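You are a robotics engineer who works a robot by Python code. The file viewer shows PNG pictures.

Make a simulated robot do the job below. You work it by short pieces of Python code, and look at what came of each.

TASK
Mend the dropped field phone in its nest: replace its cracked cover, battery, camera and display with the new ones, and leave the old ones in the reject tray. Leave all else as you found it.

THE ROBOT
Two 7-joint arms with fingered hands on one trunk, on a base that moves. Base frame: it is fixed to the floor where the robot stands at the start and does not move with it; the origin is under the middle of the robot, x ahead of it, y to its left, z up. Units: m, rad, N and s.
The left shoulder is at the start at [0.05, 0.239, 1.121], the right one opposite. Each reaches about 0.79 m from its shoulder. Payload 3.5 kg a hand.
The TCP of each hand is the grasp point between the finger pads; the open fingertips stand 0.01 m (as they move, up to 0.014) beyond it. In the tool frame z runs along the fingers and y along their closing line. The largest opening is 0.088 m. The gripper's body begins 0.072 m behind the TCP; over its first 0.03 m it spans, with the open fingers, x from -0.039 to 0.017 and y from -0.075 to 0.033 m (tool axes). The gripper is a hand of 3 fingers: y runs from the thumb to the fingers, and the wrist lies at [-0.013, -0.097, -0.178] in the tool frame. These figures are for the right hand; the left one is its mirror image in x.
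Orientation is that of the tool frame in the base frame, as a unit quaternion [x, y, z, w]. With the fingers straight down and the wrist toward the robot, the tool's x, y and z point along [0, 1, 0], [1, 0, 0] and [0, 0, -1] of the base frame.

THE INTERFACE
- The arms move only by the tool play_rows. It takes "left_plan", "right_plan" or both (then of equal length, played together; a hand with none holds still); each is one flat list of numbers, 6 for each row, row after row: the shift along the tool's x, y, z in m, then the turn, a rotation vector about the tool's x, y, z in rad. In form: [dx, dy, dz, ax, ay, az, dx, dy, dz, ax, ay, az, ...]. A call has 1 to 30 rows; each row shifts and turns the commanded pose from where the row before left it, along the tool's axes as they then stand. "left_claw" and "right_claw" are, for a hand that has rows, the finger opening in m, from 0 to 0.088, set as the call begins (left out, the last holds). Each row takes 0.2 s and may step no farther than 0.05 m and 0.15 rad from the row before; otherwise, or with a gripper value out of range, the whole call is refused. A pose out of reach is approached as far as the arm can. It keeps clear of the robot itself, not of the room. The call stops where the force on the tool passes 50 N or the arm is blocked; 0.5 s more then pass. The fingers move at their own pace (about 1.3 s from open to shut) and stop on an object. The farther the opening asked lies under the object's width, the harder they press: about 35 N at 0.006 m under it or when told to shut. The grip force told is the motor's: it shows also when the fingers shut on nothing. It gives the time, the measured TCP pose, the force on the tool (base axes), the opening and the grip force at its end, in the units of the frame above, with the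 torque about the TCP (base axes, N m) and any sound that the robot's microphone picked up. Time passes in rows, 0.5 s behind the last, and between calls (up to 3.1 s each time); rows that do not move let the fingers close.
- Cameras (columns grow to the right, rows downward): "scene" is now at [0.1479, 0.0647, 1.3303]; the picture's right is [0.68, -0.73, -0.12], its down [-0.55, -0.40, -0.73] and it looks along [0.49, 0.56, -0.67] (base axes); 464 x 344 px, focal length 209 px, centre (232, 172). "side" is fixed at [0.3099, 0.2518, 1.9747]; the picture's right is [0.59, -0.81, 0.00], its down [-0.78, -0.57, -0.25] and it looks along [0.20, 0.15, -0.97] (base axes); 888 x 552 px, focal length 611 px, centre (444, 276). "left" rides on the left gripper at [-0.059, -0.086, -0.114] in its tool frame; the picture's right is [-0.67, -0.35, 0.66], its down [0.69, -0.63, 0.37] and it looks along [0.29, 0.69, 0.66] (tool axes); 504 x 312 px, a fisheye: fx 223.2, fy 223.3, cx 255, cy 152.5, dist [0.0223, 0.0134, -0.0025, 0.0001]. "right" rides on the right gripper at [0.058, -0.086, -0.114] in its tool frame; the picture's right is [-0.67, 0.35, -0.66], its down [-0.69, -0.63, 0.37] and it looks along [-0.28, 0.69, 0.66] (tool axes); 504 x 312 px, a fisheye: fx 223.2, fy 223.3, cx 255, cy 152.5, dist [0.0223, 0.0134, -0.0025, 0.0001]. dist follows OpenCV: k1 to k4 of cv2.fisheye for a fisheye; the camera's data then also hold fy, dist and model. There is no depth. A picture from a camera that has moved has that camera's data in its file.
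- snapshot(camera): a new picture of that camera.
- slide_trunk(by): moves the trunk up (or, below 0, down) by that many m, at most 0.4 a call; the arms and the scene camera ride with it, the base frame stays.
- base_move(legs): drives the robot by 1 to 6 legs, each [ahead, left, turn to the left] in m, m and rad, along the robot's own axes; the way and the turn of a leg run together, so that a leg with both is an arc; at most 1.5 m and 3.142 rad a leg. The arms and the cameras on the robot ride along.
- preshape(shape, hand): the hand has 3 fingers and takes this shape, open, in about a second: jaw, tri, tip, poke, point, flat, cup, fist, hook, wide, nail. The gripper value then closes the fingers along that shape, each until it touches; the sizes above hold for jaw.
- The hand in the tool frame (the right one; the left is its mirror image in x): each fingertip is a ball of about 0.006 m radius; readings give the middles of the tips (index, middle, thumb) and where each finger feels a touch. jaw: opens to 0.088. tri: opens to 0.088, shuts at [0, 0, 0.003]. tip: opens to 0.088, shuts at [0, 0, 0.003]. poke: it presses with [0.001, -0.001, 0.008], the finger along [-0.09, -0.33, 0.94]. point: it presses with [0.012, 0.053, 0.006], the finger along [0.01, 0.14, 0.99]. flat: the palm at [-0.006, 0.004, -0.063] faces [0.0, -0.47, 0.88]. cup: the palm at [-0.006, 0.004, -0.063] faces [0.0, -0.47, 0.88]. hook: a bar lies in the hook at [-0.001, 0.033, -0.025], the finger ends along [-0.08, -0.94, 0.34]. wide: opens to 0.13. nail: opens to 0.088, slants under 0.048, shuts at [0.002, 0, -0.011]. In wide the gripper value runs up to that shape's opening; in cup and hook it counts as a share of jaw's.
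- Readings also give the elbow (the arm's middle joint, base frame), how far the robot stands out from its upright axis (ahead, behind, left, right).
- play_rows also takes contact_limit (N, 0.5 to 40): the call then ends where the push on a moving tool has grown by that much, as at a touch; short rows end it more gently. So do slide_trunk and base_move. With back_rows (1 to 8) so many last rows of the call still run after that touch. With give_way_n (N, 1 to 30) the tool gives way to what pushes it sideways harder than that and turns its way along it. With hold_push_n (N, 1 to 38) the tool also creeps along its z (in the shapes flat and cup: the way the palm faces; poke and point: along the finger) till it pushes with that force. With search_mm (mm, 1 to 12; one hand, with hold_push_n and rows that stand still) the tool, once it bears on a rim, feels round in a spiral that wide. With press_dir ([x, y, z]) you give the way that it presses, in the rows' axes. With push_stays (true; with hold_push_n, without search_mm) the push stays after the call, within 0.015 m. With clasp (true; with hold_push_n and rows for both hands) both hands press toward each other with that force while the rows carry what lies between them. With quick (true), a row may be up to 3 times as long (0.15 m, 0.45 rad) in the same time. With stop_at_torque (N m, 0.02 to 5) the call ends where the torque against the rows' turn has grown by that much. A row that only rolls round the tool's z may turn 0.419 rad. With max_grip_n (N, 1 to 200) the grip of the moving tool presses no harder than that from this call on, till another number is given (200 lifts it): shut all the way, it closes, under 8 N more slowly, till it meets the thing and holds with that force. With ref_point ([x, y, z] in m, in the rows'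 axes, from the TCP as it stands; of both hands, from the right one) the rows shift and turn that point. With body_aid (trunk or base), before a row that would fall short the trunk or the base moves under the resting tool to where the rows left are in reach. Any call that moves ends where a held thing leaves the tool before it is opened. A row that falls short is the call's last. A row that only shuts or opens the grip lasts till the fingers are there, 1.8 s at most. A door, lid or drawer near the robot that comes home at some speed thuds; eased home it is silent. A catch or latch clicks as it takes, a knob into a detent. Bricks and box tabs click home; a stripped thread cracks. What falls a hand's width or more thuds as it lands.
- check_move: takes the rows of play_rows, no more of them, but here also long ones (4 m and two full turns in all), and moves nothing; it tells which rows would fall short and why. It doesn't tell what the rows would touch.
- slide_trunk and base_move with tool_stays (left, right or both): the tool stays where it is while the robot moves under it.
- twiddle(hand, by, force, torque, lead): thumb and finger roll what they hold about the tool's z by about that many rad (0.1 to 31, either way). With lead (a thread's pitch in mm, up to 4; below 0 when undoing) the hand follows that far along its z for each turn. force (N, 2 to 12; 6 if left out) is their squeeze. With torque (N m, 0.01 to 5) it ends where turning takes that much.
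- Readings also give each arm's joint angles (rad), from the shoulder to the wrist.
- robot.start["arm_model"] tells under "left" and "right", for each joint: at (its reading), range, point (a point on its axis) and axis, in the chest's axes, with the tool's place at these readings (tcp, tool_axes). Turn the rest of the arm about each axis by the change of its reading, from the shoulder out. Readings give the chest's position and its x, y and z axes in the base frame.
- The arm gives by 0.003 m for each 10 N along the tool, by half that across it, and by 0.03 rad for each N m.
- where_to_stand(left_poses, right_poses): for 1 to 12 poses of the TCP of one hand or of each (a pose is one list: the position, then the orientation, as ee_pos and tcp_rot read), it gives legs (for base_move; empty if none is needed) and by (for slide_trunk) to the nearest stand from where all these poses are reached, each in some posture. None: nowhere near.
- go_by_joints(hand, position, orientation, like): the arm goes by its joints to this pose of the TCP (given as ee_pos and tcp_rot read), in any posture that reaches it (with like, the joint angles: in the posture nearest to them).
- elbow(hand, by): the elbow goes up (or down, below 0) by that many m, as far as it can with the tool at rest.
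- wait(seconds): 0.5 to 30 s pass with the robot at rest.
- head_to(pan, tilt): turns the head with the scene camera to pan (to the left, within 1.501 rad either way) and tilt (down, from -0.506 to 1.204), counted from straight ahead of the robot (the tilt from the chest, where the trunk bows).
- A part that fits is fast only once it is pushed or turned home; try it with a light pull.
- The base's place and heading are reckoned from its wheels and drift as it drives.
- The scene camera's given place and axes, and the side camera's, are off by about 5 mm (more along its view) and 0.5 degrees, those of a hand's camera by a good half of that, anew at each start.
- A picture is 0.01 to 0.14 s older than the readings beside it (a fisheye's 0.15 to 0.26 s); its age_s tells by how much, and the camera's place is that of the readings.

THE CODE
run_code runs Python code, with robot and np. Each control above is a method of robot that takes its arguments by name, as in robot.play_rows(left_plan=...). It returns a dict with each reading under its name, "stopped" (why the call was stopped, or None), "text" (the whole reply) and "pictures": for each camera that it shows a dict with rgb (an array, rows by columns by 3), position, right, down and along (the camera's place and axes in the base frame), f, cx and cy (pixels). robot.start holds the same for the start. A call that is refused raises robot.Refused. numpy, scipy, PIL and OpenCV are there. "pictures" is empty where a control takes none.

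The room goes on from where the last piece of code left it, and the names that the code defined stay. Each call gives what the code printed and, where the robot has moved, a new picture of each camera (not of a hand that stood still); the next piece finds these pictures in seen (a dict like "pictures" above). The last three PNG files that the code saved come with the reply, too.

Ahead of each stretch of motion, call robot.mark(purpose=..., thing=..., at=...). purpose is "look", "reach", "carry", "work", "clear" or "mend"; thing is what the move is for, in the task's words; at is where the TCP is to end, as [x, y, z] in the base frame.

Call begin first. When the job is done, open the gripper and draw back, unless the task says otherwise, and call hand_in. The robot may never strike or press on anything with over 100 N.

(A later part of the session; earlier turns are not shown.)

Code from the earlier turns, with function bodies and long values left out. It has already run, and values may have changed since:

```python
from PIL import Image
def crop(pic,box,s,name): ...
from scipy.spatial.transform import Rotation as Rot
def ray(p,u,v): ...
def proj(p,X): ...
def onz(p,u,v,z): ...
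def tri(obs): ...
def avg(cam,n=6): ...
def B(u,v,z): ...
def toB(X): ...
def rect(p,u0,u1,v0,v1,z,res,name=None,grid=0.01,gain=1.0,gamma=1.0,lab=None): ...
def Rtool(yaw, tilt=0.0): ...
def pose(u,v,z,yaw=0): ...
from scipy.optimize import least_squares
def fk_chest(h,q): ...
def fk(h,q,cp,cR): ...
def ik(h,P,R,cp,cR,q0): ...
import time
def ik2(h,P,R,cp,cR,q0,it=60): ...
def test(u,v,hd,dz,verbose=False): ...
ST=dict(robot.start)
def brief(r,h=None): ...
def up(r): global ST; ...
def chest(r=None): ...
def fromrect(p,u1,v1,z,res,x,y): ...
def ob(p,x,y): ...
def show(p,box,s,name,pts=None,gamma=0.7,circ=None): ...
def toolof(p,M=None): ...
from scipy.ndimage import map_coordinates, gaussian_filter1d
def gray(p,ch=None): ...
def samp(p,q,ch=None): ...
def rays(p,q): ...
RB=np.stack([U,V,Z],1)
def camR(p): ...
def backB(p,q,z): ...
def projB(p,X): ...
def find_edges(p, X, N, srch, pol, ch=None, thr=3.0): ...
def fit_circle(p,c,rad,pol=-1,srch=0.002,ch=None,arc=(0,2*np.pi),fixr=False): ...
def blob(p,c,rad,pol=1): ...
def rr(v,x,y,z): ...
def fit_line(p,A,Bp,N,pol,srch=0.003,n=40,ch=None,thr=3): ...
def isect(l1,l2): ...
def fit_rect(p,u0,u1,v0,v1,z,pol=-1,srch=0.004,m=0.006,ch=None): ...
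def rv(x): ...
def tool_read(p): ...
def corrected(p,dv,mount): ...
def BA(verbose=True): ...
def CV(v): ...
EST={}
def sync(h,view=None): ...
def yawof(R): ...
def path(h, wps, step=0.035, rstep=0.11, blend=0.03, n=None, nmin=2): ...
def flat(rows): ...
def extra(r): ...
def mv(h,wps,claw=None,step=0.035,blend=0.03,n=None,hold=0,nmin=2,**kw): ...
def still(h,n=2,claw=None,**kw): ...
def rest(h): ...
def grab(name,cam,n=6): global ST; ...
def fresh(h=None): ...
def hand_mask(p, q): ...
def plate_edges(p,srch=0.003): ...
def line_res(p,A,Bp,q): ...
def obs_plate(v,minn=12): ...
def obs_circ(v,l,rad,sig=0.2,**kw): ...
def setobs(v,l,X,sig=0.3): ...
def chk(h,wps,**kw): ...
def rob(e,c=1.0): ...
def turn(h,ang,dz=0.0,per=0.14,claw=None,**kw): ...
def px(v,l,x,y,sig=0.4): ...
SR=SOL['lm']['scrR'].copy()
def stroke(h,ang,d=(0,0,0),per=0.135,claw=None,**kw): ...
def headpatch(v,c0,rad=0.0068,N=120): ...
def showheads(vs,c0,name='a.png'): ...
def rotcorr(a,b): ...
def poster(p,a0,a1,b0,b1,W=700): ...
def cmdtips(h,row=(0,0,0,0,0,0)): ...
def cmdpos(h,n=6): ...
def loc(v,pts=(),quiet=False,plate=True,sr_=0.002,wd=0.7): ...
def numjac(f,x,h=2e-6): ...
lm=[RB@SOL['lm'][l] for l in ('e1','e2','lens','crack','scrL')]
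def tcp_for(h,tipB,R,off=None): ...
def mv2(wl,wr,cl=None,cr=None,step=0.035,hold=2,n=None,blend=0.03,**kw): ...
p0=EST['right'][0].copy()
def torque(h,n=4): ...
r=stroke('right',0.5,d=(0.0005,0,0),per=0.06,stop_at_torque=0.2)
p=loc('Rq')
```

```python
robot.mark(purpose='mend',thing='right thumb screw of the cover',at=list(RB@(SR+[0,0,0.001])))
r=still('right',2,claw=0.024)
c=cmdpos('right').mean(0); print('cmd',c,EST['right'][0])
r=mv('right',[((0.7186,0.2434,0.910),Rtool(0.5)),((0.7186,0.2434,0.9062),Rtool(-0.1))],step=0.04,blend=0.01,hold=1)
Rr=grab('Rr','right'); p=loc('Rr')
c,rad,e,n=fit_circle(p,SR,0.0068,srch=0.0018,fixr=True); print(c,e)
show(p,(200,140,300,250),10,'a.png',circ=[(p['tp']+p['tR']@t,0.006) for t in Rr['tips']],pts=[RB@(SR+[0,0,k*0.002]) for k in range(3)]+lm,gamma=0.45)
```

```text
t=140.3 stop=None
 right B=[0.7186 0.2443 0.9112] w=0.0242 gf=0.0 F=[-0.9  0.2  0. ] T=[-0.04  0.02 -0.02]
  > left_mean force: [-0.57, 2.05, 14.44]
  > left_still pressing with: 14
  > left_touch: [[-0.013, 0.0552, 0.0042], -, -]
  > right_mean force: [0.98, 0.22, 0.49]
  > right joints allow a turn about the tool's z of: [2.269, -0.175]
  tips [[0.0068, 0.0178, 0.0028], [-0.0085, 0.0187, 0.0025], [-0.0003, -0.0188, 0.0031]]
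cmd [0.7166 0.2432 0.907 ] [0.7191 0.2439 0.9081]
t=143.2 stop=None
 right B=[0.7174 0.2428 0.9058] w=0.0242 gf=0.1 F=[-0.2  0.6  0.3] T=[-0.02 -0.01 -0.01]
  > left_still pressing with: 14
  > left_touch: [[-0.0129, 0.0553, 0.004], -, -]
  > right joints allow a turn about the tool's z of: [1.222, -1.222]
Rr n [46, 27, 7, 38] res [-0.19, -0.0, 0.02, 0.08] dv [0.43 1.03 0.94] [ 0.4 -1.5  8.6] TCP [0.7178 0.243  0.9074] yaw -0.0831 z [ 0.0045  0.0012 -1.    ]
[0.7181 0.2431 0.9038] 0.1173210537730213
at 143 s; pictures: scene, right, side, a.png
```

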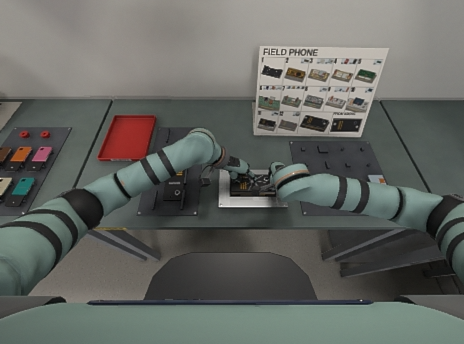

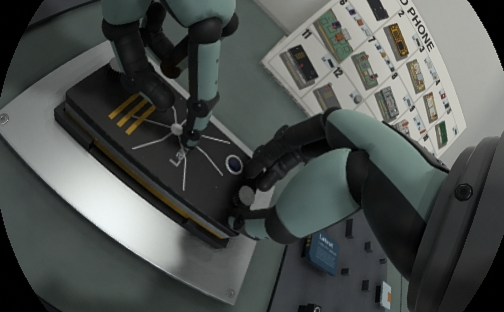

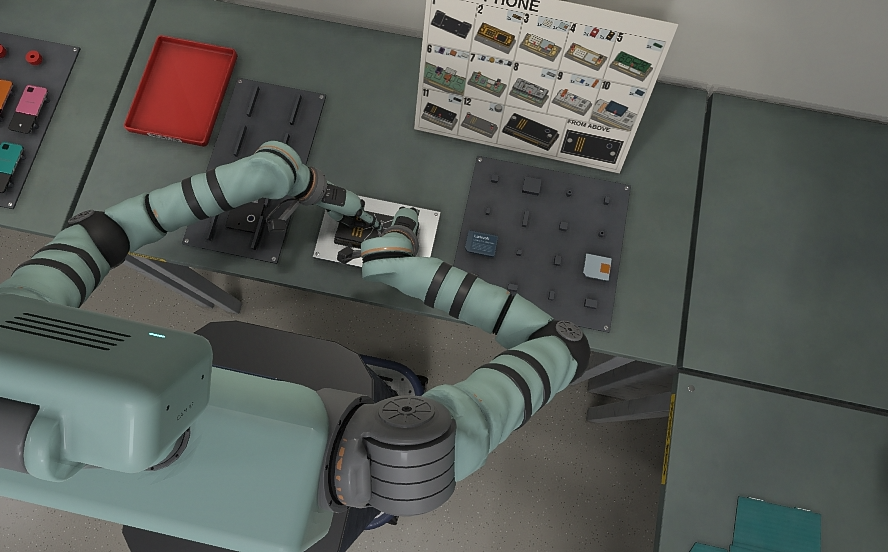

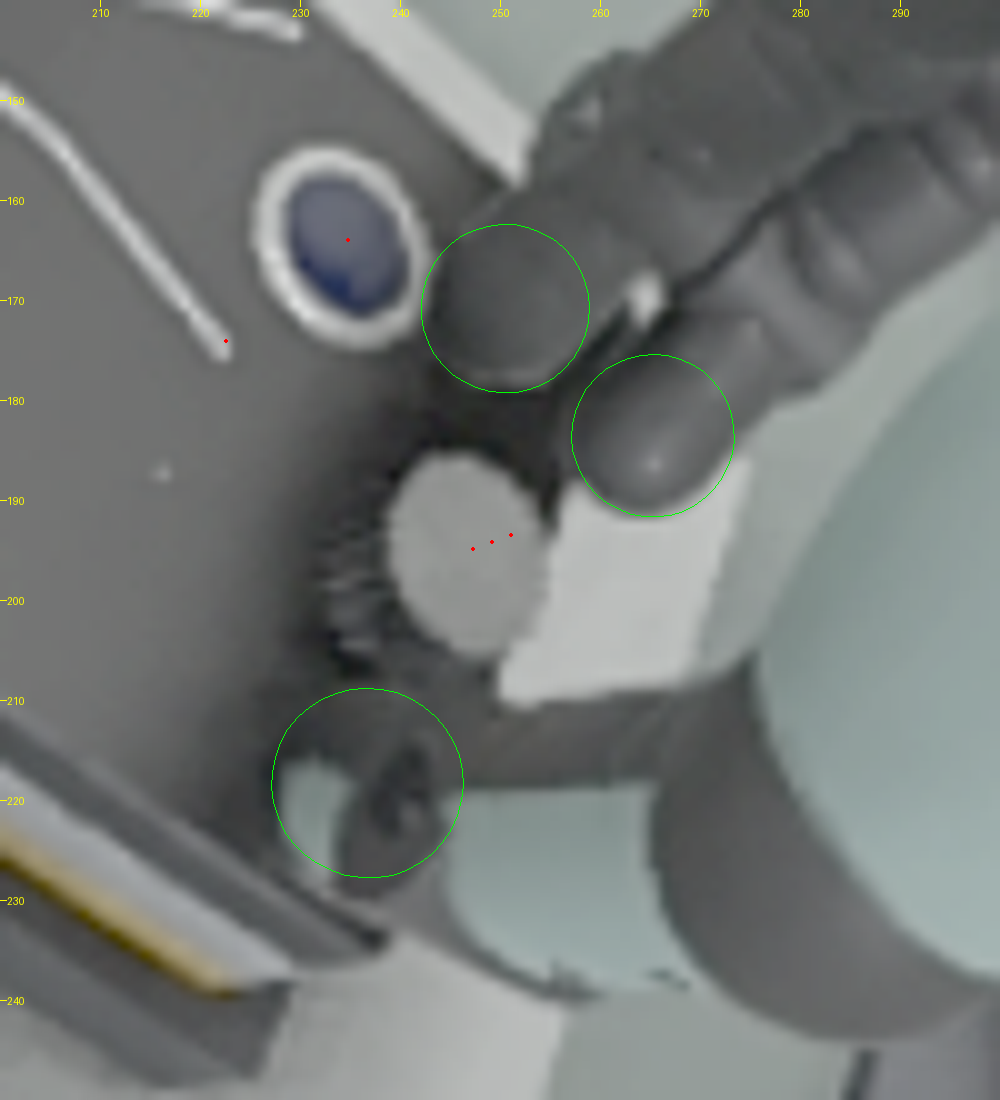

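```python
import matplotlib; matplotlib.use('Agg'); import matplotlib.pyplot as plt
def knurl(v,c0=None):
    p=CV(v); c,_,e,n=fit_circle(p,SR if c0 is None else c0,0.0068,srch=0.0018,fixr=True)
    d=toB(p['position'])-c; a0=np.arctan2(d[1],d[0]); a=a0+np.linspace(-0.9,0.9,120); zz=np.linspace(-0.0062,-0.0012,30)
    X=c+np.stack(np.broadcast_arrays(0.0068*np.cos(a)[None],0.0068*np.sin(a)[None],zz[:,None]),-1)
    I=samp(p,projB(p,X)); return a,I
vs=('R3','R4','R7','R9','Ra','Rd','Re','Rj','Rk','Rm','Rr')
fig,ax=plt.subplots(len(vs),2,figsize=(14,13))
for i,v in enumerate(vs):
    a,I=knurl(v); m=I.mean(0); m=m-gaussian_filter1d(m,10); w=np.hanning(len(a))
    Ns=np.arange(12,60); F=np.array([(m*w*np.exp(-1j*n*a)).sum() for n in Ns]); k=np.abs(F).argmax()
    ax[i,0].imshow(I,aspect='auto',extent=(a[0],a[-1],0,1),cmap='gray',origin='lower'); ax[i,0].set_ylabel(v); ax[i,1].plot(Ns,np.abs(F))
    print(v,Ns[k],{int(n):(round(abs(F[n-12])),round(np.angle(F[n-12]),1)) for n in (20,24,28,30,32,36)})
plt.tight_layout(); plt.savefig('a.png',dpi=90); plt.close()
```

```text
Traceback (most recent call last):
  File "code51", line 2, in <module>
    import matplotlib; matplotlib.use('Agg'); import matplotlib.pyplot as plt
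    ^^^^^^^^^^^^^^^^^
ModuleNotFoundError: No module named 'matplotlib'
at 143 s; pictures: none, as the robot has not moved
```

```python
def knurl(v,c0=None):
    p=CV(v); c,_,e,n=fit_circle(p,SR if c0 is None else c0,0.0068,srch=0.0018,fixr=True)
    d=toB(p['position'])-c; a0=np.arctan2(d[1],d[0]); a=a0+np.linspace(-0.9,0.9,120); zz=np.linspace(-0.0062,-0.0012,30)
    X=c+np.stack(np.broadcast_arrays(0.0068*np.cos(a)[None],0.0068*np.sin(a)[None],zz[:,None]),-1)
    I=samp(p,projB(p,X)); return a,I
vs=('R3','R4','R7','R9','Ra','Rd','Re','Rj','Rk','Rm','Rr'); rows=[]
for i,v in enumerate(vs):
    a,I=knurl(v); m=I.mean(0); m=m-gaussian_filter1d(m,10); w=np.hanning(len(a))
    Ns=np.arange(12,60); F=np.array([(m*w*np.exp(-1j*n*a)).sum() for n in Ns]); k=np.abs(F).argmax()
    print(v,round(a.mean(),2),Ns[k],{int(n):(round(abs(F[n-12])),float(round(np.angle(F[n-12]),1))) for n in (20,24,28,30,32,36)})
    rows.append(np.clip(128+(I-I.mean())/I.std()*45,0,255)[::-1]); rows.append(np.zeros((2,120)))
Image.fromarray(np.vstack(rows).astype(np.uint8)).resize((600,1056),Image.BICUBIC).save('a.png')
```

```text
R3 2.53 22 {20: (32, -1.5), 24: (38, 0.5), 28: (5, 2.4), 30: (6, 0.6), 32: (10, 1.6), 36: (5, -2.5)}
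R4 2.51 21 {20: (64, -2.2), 24: (53, 0.7), 28: (13, -2.6), 30: (2, 0.7), 32: (6, -2.8), 36: (5, 0.8)}
R7 2.11 21 {20: (99, 2.6), 24: (85, 0.0), 28: (43, -2.8), 30: (33, -1.0), 32: (25, 1.0), 36: (10, -1.3)}
R9 -2.02 25 {20: (12, -0.5), 24: (33, 0.7), 28: (25, 2.7), 30: (17, 0.5), 32: (10, -1.9), 36: (6, -0.6)}
Ra 2.14 21 {20: (58, 2.4), 24: (45, -0.1), 28: (13, 2.7), 30: (16, -2.3), 32: (16, -0.4), 36: (5, -2.7)}
Rd -1.92 22 {20: (36, -1.7), 24: (37, -0.7), 28: (15, 1.2), 30: (12, -0.6), 32: (12, -2.6), 36: (8, -0.8)}
Re 2.43 23 {20: (47, -2.7), 24: (61, -0.1), 28: (18, 3.0), 30: (1, 0.1), 32: (10, 2.9), 36: (10, 0.1)}
Rj 2.74 21 {20: (56, -2.5), 24: (47, -0.8), 28: (24, 2.0), 30: (24, -3.0), 32: (20, -1.9), 36: (8, 0.6)}
Rk 2.73 21 {20: (53, -2.5), 24: (43, -1.2), 28: (5, -1.8), 30: (14, -1.6), 32: (14, -0.9), 36: (4, 1.0)}
Rm 2.74 21 {20: (29, -2.4), 24: (23, -0.4), 28: (7, 1.3), 30: (6, 1.5), 32: (8, 2.1), 36: (6, -2.2)}
Rr 2.45 21 {20: (73, -1.2), 24: (58, 2.0), 28: (29, -1.1), 30: (22, 0.4), 32: (18, 1.8), 36: (9, -1.1)}
at 143 s; pictures: a.png
```

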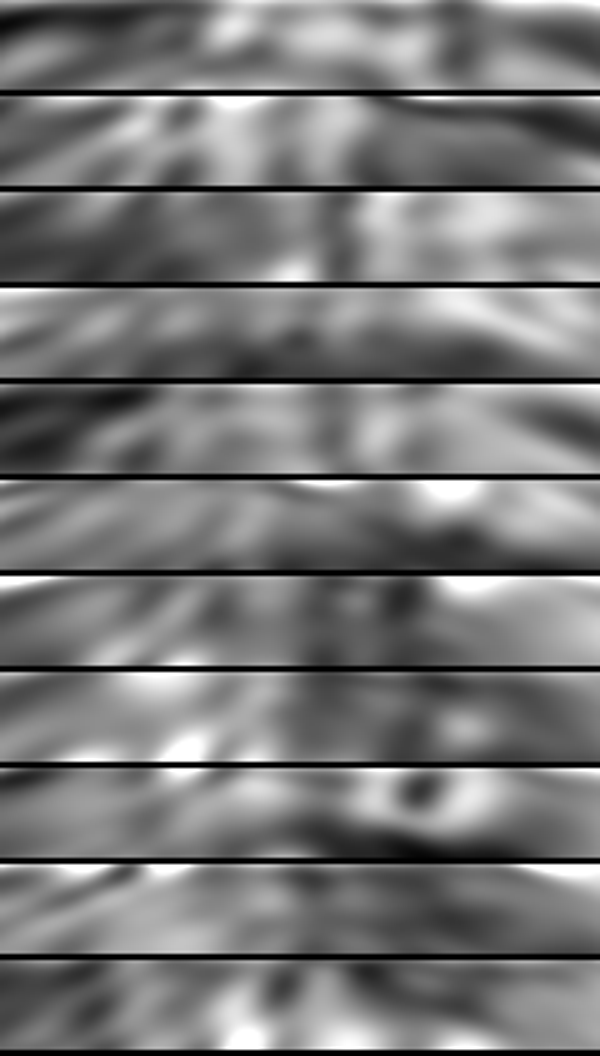

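```python
robot.mark(purpose='work',thing='right thumb screw of the cover',at=list(RB@(SR+[0,0,0.001])))
EST['right']=(np.array([0.7177,0.2429,0.9062]),EST['right'][1])
r=mv('right',((0.7182,0.2431,0.9052),None),n=1,hold=2,hold_push_n=4)
r=still('right',3,claw=0.0,max_grip_n=7,hold_push_n=4)
r=still('right',3,max_grip_n=22,hold_push_n=5)
```

```text
t=144.3 stop=None
 right B=[0.7173 0.2439 0.9042] w=0.0272 gf=3.9 F=[-1.1 -0.4  3.5] T=[ 0.03 -0.03  0.02]
  > left_mean force: [-0.2, 1.41, 13.91]
  > left_still pressing with: 14
  > left_touch: [[-0.0131, 0.0561, 0.0039], -, -]
  > right_mean force: [-0.33, -0.1, 4.65]
  > right_touch: [[0.0093, 0.0188, 0.0102], [-0.0099, 0.0158, 0.01], [0.0023, -0.021, 0.0085]]
  > right joints allow a turn about the tool's z of: [1.222, -1.222]
t=145.5 stop=None
 right B=[0.7168 0.2429 0.9053] w=0.0161 gf=7.1 F=[-3.   1.1  4.1] T=[-0.    0.02 -0.01]
  > left_mean force: [-0.26, 1.38, 14.6]
  > left_still pressing with: 14
  > left_touch: [[-0.0127, 0.0562, 0.004], -, -]
  > right_mean force: [-1.67, -0.5, 1.95]
  > right_touch: [[0.0062, 0.0101, 0.0075], [-0.005, 0.006, 0.0023], [0.0011, -0.0083, 0.0027]]
  > right joints allow a turn about the tool's z of: [1.222, -1.222]
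  tips [[0.0064, 0.0108, 0.0021], [-0.0075, 0.0108, 0.0026], [0.0009, -0.0111, 0.0012]]
t=146.3 stop=None
 right B=[0.7165 0.2431 0.9053] w=0.0105 gf=21.8 F=[-4.   0.7  5.5] T=[ 0.   -0.02 -0.02]
  > left_mean force: [0.34, 1.24, 13.95]
  > left_still pressing with: 14
  > left_touch: [[-0.0141, 0.0558, 0.0045], -, -]
  > right_mean force: [-3.91, -0.83, 4.26]
  > right_touch: [[0.0053, 0.0072, 0.004], [-0.0049, 0.0061, 0.0051], [0.0014, -0.0063, 0.0019]]
  > right joints allow a turn about the tool's z of: [1.222, -1.222]
  tips [[0.0073, 0.0087, 0.0017], [-0.0096, 0.009, 0.0022], [0.0013, -0.0087, 0.0008]]
at 146 s; pictures: scene, right, side
```

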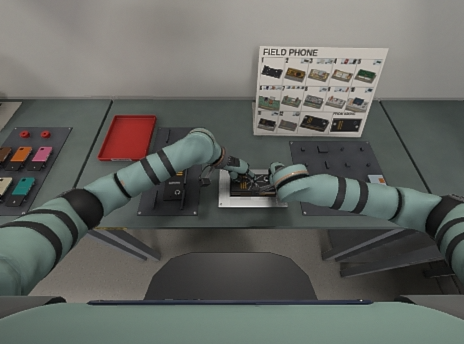

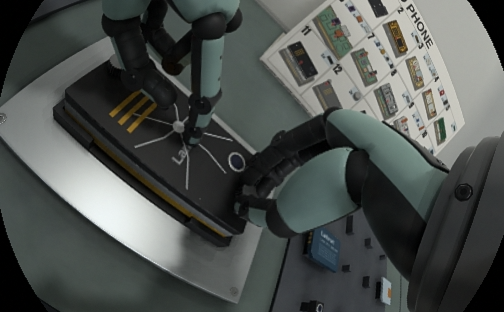

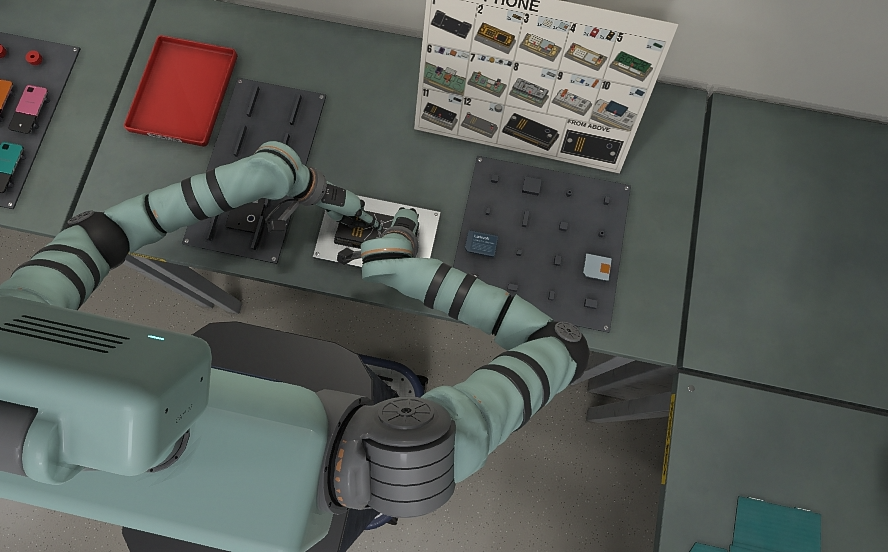

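```python
r=stroke('right',0.45,d=(-0.0005,0,0),per=0.06,hold_push_n=5)
torque('right',3)
Rs=grab('Rs','right'); p=loc('Rs')
show(p,(215,155,285,235),10,'b.png',pts=[RB@(SR+[0,0,k*0.002]) for k in range(3)],gamma=0.45)
```

```text
t=148.6 stop=None
 right B=[0.7163 0.2427 0.9035] w=0.0101 gf=21.7 F=[-2.4  0.1  4.5] T=[ 0.   -0.09 -0.06]
  > left_still pressing with: 14
  > left_touch: [[-0.014, 0.055, 0.0043], -, -]
  > right_touch: [[0.0049, 0.0079, 0.0035], [-0.0058, 0.0066, 0.005], [0.0013, -0.0052, 0.0012]]
  > right joints allow a turn about the tool's z of: [1.745, -0.873]
  tips [[0.0073, 0.0087, 0.0017], [-0.0089, 0.0083, 0.0028], [0.0014, -0.008, 0.0009]]
 T [-0.012 -0.068 -0.02 ] F [-2.1  0.8  3.6] gf 22.2
Rs n [50, 8, 8, 46] res [0.0, 0.27, -0.02, -0.0] dv [ 0.3  -0.61  0.15] [-0.6  0.6  0.5] TCP [0.7171 0.2427 0.9039] yaw 0.3534 z [ 0.012  -0.0001 -0.9999]
at 150 s; pictures: scene, right, left, side, b.png
```

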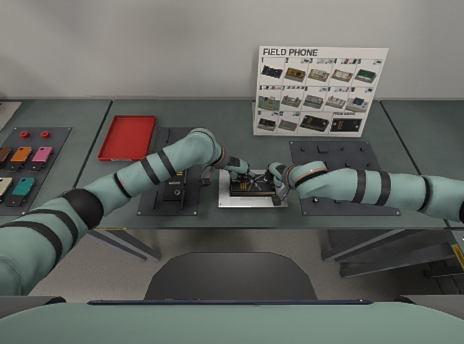

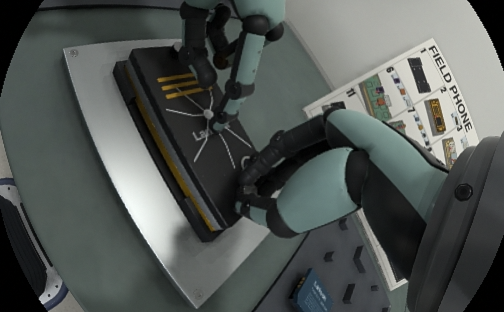

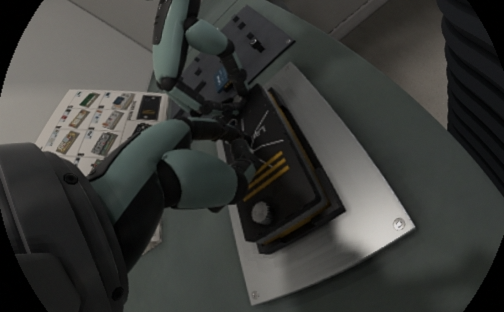

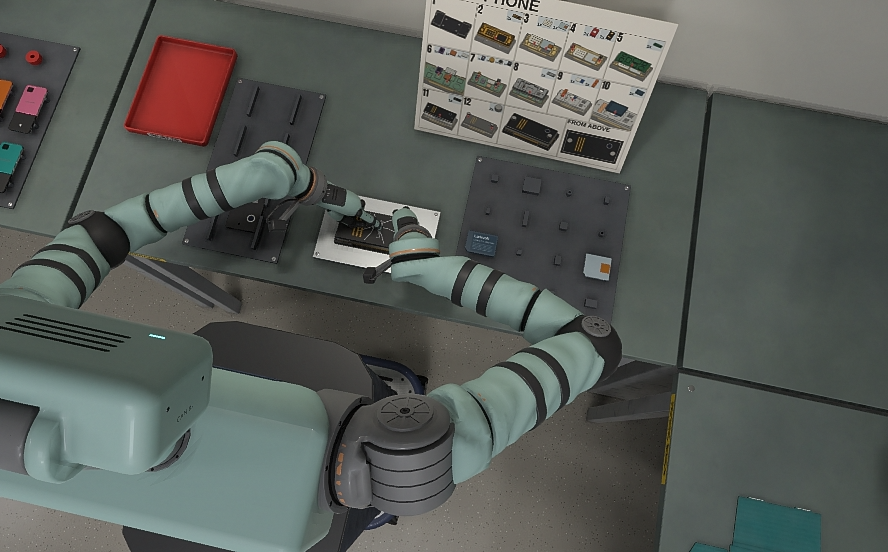

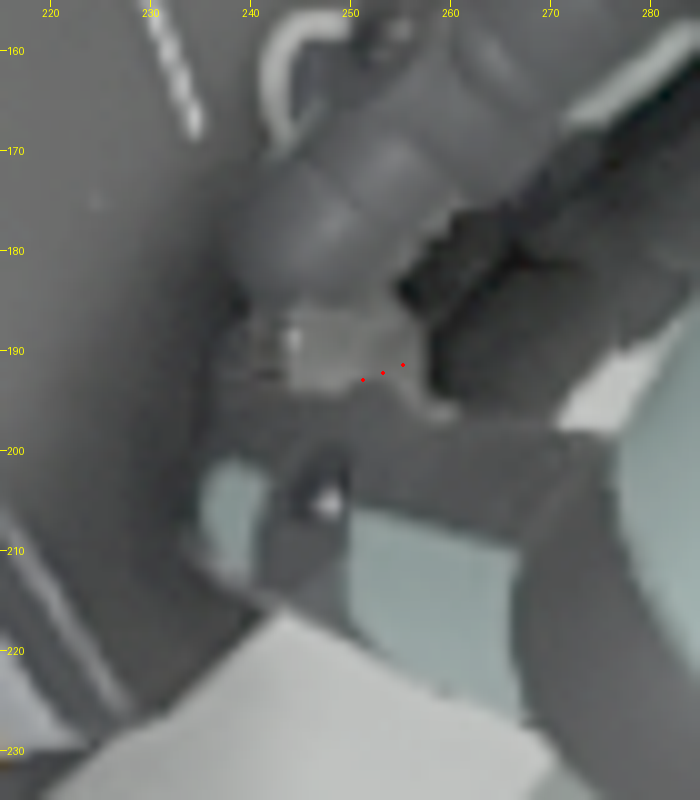

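```python
r=stroke('right',0.8,d=(0.0003,-0.0003,0.0008),per=0.08,stop_at_torque=0.15)
torque('right',2)
Rt_=grab('Rt','right'); p=loc('Rt')
show(p,(215,155,285,235),10,'b.png',pts=[RB@(SR+[0,0,k*0.002]) for k in range(3)],gamma=0.45)
```

```text
t=152.8 stop=None
 right B=[0.7169 0.2427 0.9043] w=0.0093 gf=21.4 F=[-2.2 -1.7  0.2] T=[-0.   -0.08 -0.01]
  > left_still pressing with: 14
  > left_touch: [[-0.013, 0.0561, 0.0041], -, -]
  > right_touch: [[0.0054, 0.007, 0.002], [-0.004, 0.0071, 0.0073], [-0.001, -0.0043, 0.0015]]
  > right joints allow a turn about the tool's z of: [2.443, 0.0]
  tips [[0.0066, 0.008, 0.0022], [-0.0081, 0.0106, 0.0032], [-0.0033, -0.0092, 0.0014]]
 T [ 0.001 -0.072  0.   ] F [-2.  -1.8  0.2] gf 21.9
Rt n [50, 1, 19, 21] res [0.0, 0.82, 0.02, 0.01] dv [ 0.46  0.38 -0.6 ] [-0.2 -0.1 -2.1] TCP [0.7183 0.2425 0.9041] yaw 1.1524 z [ 0.0094  0.0006 -1.    ]
at 154 s; pictures: scene, right, left, side, b.png
```

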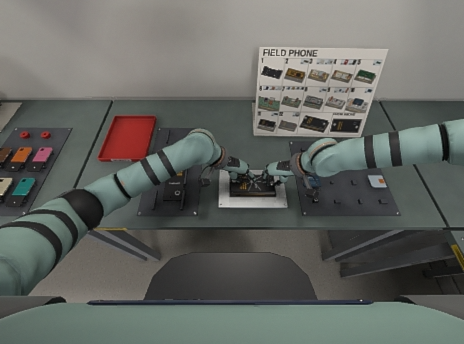

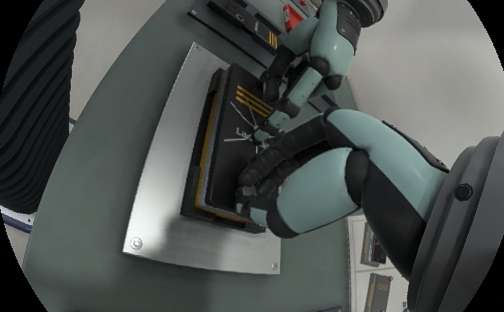

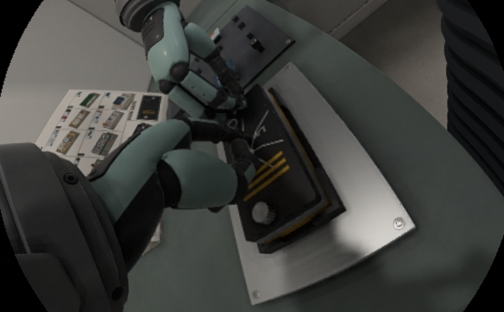

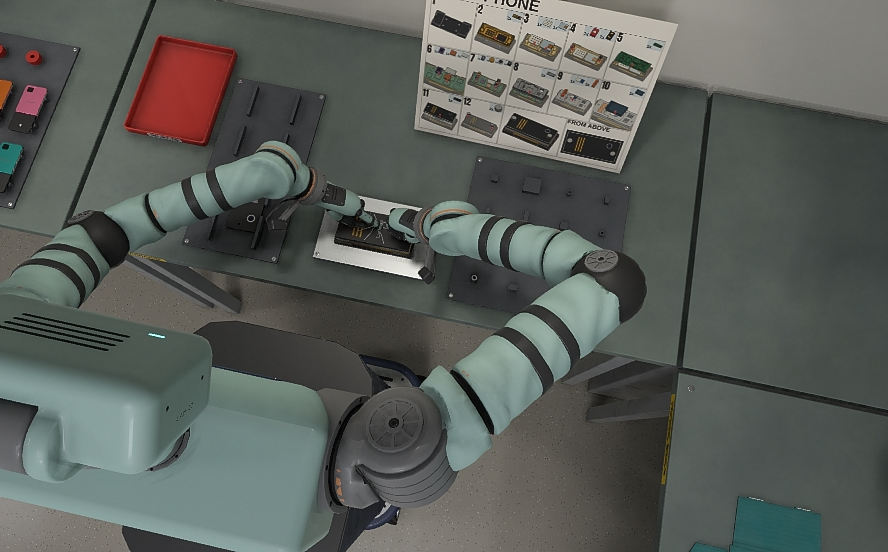

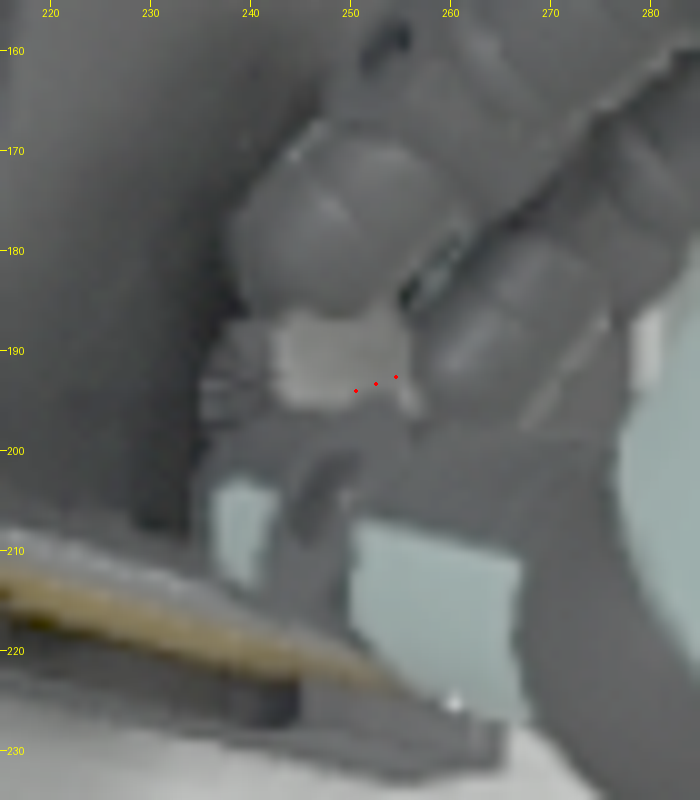

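```python
p0=EST['right'][0].copy()
r=mv('right',(p0+[-0.0003,-0.0003,0.0028],None),n=3,hold=2,contact_limit=5); print(r['right_fingertips'])
Ru=grab('Ru','right'); p=loc('Ru')
show(p,(215,155,285,235),10,'b.png',pts=[RB@(SR+[0,0,k*0.002]) for k in range(3)],gamma=0.45)
```

```text
t=155.4 stop=None
 right B=[0.718  0.2408 0.9042] w=0.0078 gf=22.3 F=[ 2.  -1.8 -2.5] T=[ 0.03 -0.06 -0.01]
  > left_mean force: [-0.79, 2.0, 14.09]
  > left_still pressing with: 14
  > left_touch: [[-0.0131, 0.0561, 0.0045], -, -]
  > right_mean force: [2.06, -1.28, -3.43]
  > right_touch: [[0.0063, 0.0067, 0.0034], [-0.0023, 0.0075, 0.0079], [0.0019, -0.0045, 0.0018]]
  > right joints allow a turn about the tool's z of: [2.443, 0.0]
[[0.0079, 0.0095, 0.0034], [-0.006, 0.0091, 0.0029], [0.0018, -0.0091, 0.0012]]
Ru n [50, 2, 19, 21] res [-0.0, 0.01, -0.06, 0.01] dv [0.22 0.89 0.17] [ 0.5 -0.  -0.4] TCP [0.7184 0.2417 0.9046] yaw 1.1513 z [ 0.0092  0.0008 -1.    ]
at 155 s; pictures: scene, left, side, b.png
```

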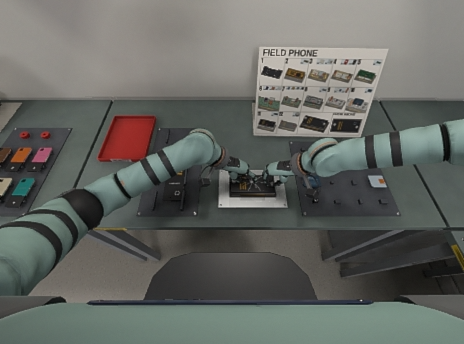

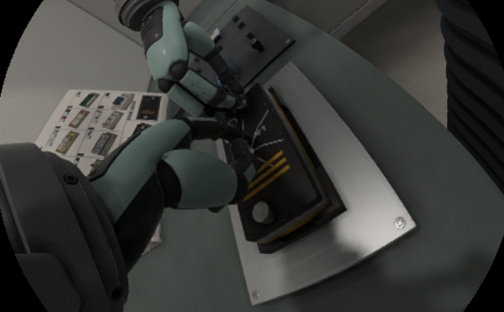

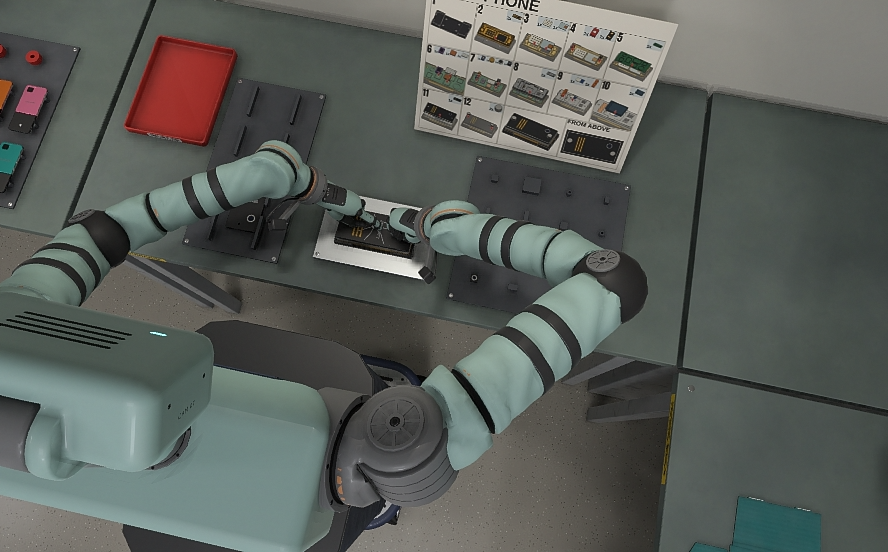

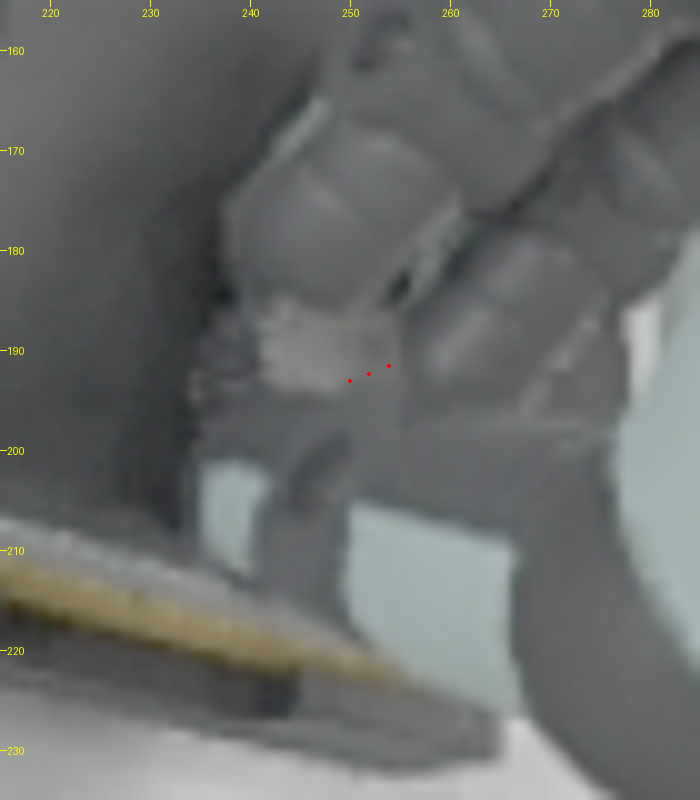

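```python
VN=[0]
def vfix(h,setpos=True,quiet=False):
    VN[0]+=1; v=h[0].upper()+'v%d'%VN[0]; grab(v,h); p=loc(v,quiet=quiet)
    if setpos: EST[h]=(toB(p['tp']),EST[h][1])
    p['name']=v; return p
def headpos(p,c0,ref='lens'):
    c,rad,e,n=fit_circle(p,c0,0.0068,srch=0.0022,fixr=True)
    d=toB(p['position'])-c; k=-d[:2]/d[2]; rise=((c-c0)[:2]@k)/(k@k)
    print('  head',c,'e %.2f'%e,'apparent rise %.2f mm, side %.2f'%(rise*1e3,np.cross(k/np.linalg.norm(k),(c-c0)[:2])*1e3)); return c,rise
SRc=np.array([0.7183,0.2431,SR[2]])
def regrip(c,yaw,z,claw=0.023):
    r=still('right',1,claw=claw)
    r=mv('right',((c[0],c[1],z+0.0012),Rtool(yaw)),step=0.045,hold=2)
    p=vfix('right'); headpos(p,c); return p
EST['right']=(np.array([0.7185,0.2425,0.9065]),Rtool(1.152))
p=regrip(SRc,-0.3,0.9052)
show(p,(200,140,300,250),10,'a.png',pts=[RB@(SR+[0,0,k*0.002]) for k in range(3)]+lm,gamma=0.45)
```

```text
t=157.3 stop=None
 right B=[0.7183 0.2426 0.9047] w=0.0227 gf=0.0 F=[-0.7 -0.5  0.5] T=[-0.02 -0.01  0.01]
  > left_mean force: [-1.46, 1.56, 13.67]
  > left_still pressing with: 14
  > left_touch: [[-0.0132, 0.0562, 0.0044], -, -]
  > right_mean force: [0.73, -0.91, -0.35]
  > right_touch: [[0.01, 0.0179, 0.0098], -, -]
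  > right joints allow a turn about the tool's z of: [2.443, 0.0]
  tips [[0.0079, 0.0169, 0.0023], [-0.0066, 0.0183, 0.0038], [0.0003, -0.0177, 0.0034]]
t=160.9 stop=None
 right B=[0.7161 0.2416 0.9044] w=0.0219 gf=0.0 F=[0.3 0.5 0.1] T=[-0.01  0.02  0.01]
  > left_mean force: [-1.36, 0.3, 13.15]
  > left_still pressing with: 14
  > left_touch: [[-0.013, 0.0558, 0.0038], -, -]
  > right_mean force: [0.19, -0.09, 0.17]
  > right joints allow a turn about the tool's z of: [1.047, -1.396]
Rv1 n [39, 27, 4, 23] res [-0.01, -0.02, -0.1, -0.0] dv [-0.58 -0.62  0.69] [0.9 0.5 2.3] TCP [0.7163 0.2412 0.9054] yaw -0.2961 z [ 0.0045  0.0077 -0.9999]
  head [0.7186 0.2426 0.9038] e 0.13 apparent rise 0.57 mm, side -0.09
at 161 s; pictures: scene, right, side, a.png
```

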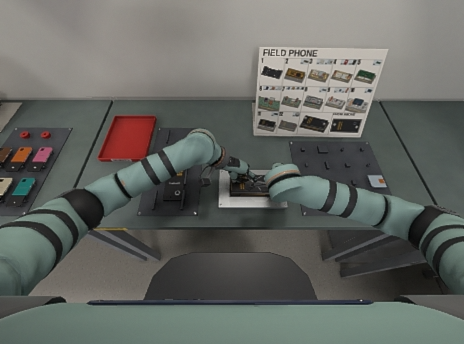

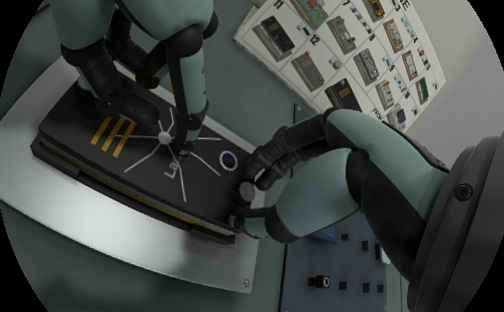

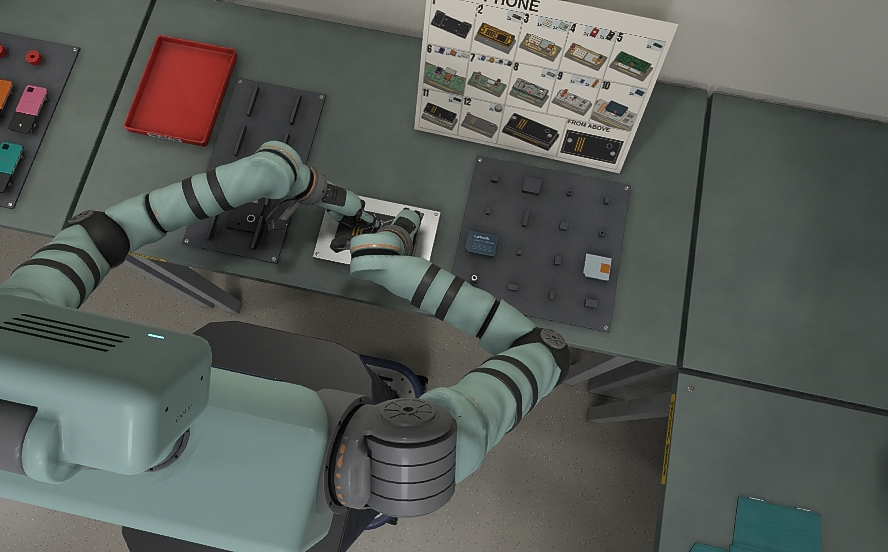

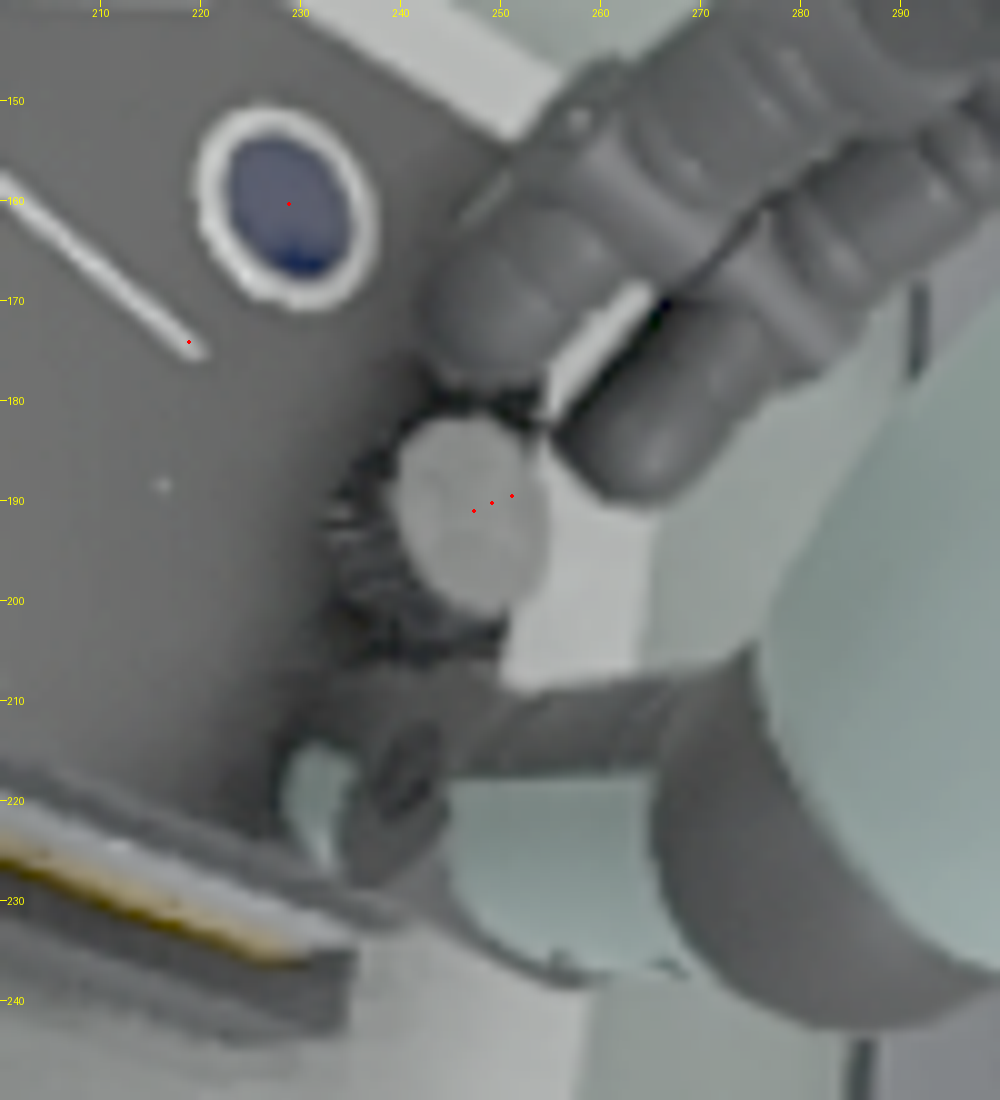

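```python
def cmdpose(h,n=4,rot=True):
    R=Rot.from_quat(ST[h+'_tcp_rot']).as_matrix()
    T0=[];T1=[]
    for k in range(n):
        d=np.ones(3)*0.001*(k+0.5)/n; dl=R.T@d
        T0.append(cmdtips(h,np.r_[dl,0,0,0])-d)
    T0=np.mean(T0,0)
    return T0
t=time.time()
print(robot.check_move(right_plan=[0,0,0,0,0,3.14159])['text'],time.time()-t)
print(robot.check_move(right_plan=[0,0,0,3.14159,0,0])['text'],time.time()-t)
print(robot.check_move(right_plan=[0,0,1.0,0,0,0])['text'],time.time()-t)
print(cmdpose('right'),time.time()-t); print(cmdpos('right'))
```

```text
right hand would fall short: row 1 (row 1: the arm would meet the robot's body; short by 0.0 m and 2.025 rad; another posture of the arm reaches the last pose; with body_aid the robot looks for a place from which the rows are in reach)
right fingertips at the last pose, as now bent (base frame): [[0.537, 0.505, 0.902], [0.535, 0.52, 0.903], [0.572, 0.517, 0.903]] 0.462907075881958
right hand would fall short: row 1 (row 1: the arm is stretched; short by 0.001 m and 1.641 rad; the last pose is in reach with the trunk moved by -0.25 m; with body_aid the robot looks for a place from which the rows are in reach)
right fingertips at the last pose, as now bent (base frame): [[0.535, 0.521, 0.91], [0.537, 0.506, 0.909], [0.572, 0.517, 0.909]] 0.8903913497924805
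right hand would fall short: row 1 (row 1: the arm is stretched; short by 0.704 m and 0.0 rad; no clear posture reaches the last pose from here; with body_aid the robot looks for a place from which the rows are in reach)
right fingertips at the last pose, as now bent (base frame): [[0.575, 0.533, -0.098], [0.576, 0.518, -0.097], [0.54, 0.52, -0.097]] 1.5972132682800293
[[0.5705 0.5252 0.9022]
 [0.5725 0.5105 0.903 ]
 [0.5358 0.5128 0.903 ]] 1.9146246910095215
[[0.7161 0.2427 0.9058]
 [0.7158 0.2426 0.9069]
 [0.7157 0.2427 0.9063]]
at 161 s; pictures: scene, side
```

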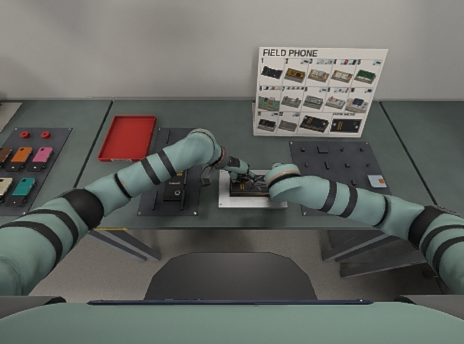

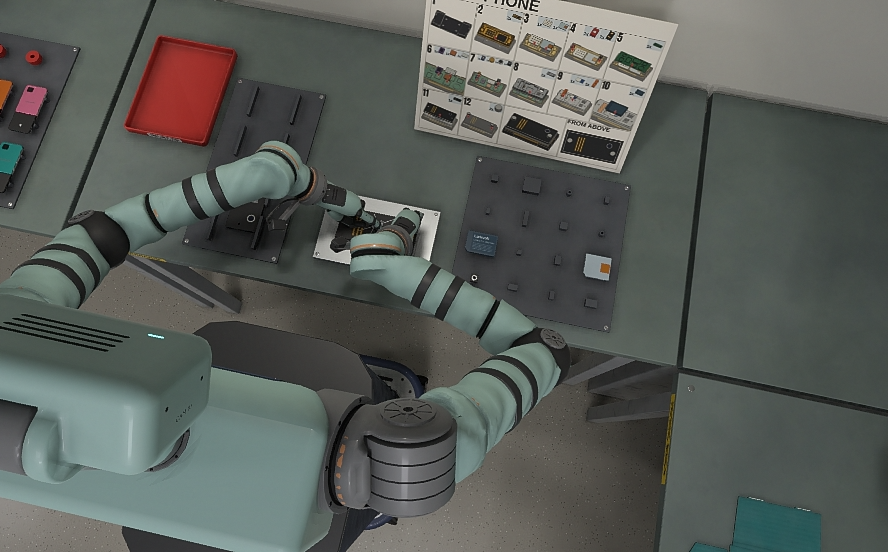

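```python
rng=np.random.default_rng(0)
def cmdfit(h,show_=True):
    rows=[np.r_[rng.uniform(-0.003,0.003,3),0,0,0] for _ in range(2)]
    rows+=[np.r_[rng.uniform(-0.003,0.003,3),a] for a in ((0,0,3.0),(3.0,0,0),(0,3.0,0))]
    rows+=[np.r_[d,0,0,0] for d in ((0.9003,0,0),(0,0.9006,0),(0,0,-0.9))]
    T=[cmdtips(h,r) for r in rows]
    R0_=Rot.from_quat(ST[h+'_tcp_rot']).as_matrix(); x0=np.r_[ST[h+'_ee_pos'],0,0,0,np.ravel(ST[h+'_fingertips'])]
    def f(x):
        R=rv(x[3:6])@R0_; tp=x[6:].reshape(3,3)
        return np.concatenate([(x[:3]+R@r[:3]+tp@(R@rv(r[3:])).T-t).ravel() for r,t in zip(rows,T)])*1e3
    s=least_squares(f,x0,jac=lambda x:numjac(f,x)); x=s.x; R=rv(x[3:6])@R0_
    EST[h]=(toB(x[:3]),R)
    if show_: print(' cmd',h,EST[h][0],'yaw %.4f'%yawof(R),'z',toB(R[:,2]),'rms %.2f'%np.sqrt(np.mean(s.fun**2)))
    return x[6:].reshape(3,3)
print(cmdfit('right'),ST['right_fingertips'])
print(cmdfit('left'),ST['left_fingertips'])
```

```text
cmd right [0.7161 0.2429 0.906 ] yaw -0.2962 z [ 0.0063  0.005  -1.    ] rms 0.26
[[ 0.0082  0.0179  0.0039]
 [-0.0068  0.0181  0.0029]
 [-0.0002 -0.018   0.003 ]] [[0.0081, 0.0181, 0.0038], [-0.0066, 0.0183, 0.0038], [0.0003, -0.0177, 0.0034]]
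 cmd left [0.7311 0.3493 0.8912] yaw -1.4471 z [ 0.0021  0.0003 -1.    ] rms 0.25
[[-0.0112  0.053   0.0001]
 [ 0.0082 -0.006  -0.0478]
 [-0.0148  0.026  -0.0219]] [[-0.0108, 0.0537, -0.0002], [0.0079, -0.0062, -0.0478], [-0.0153, 0.026, -0.0219]]
at 161 s; pictures: scene, side
```

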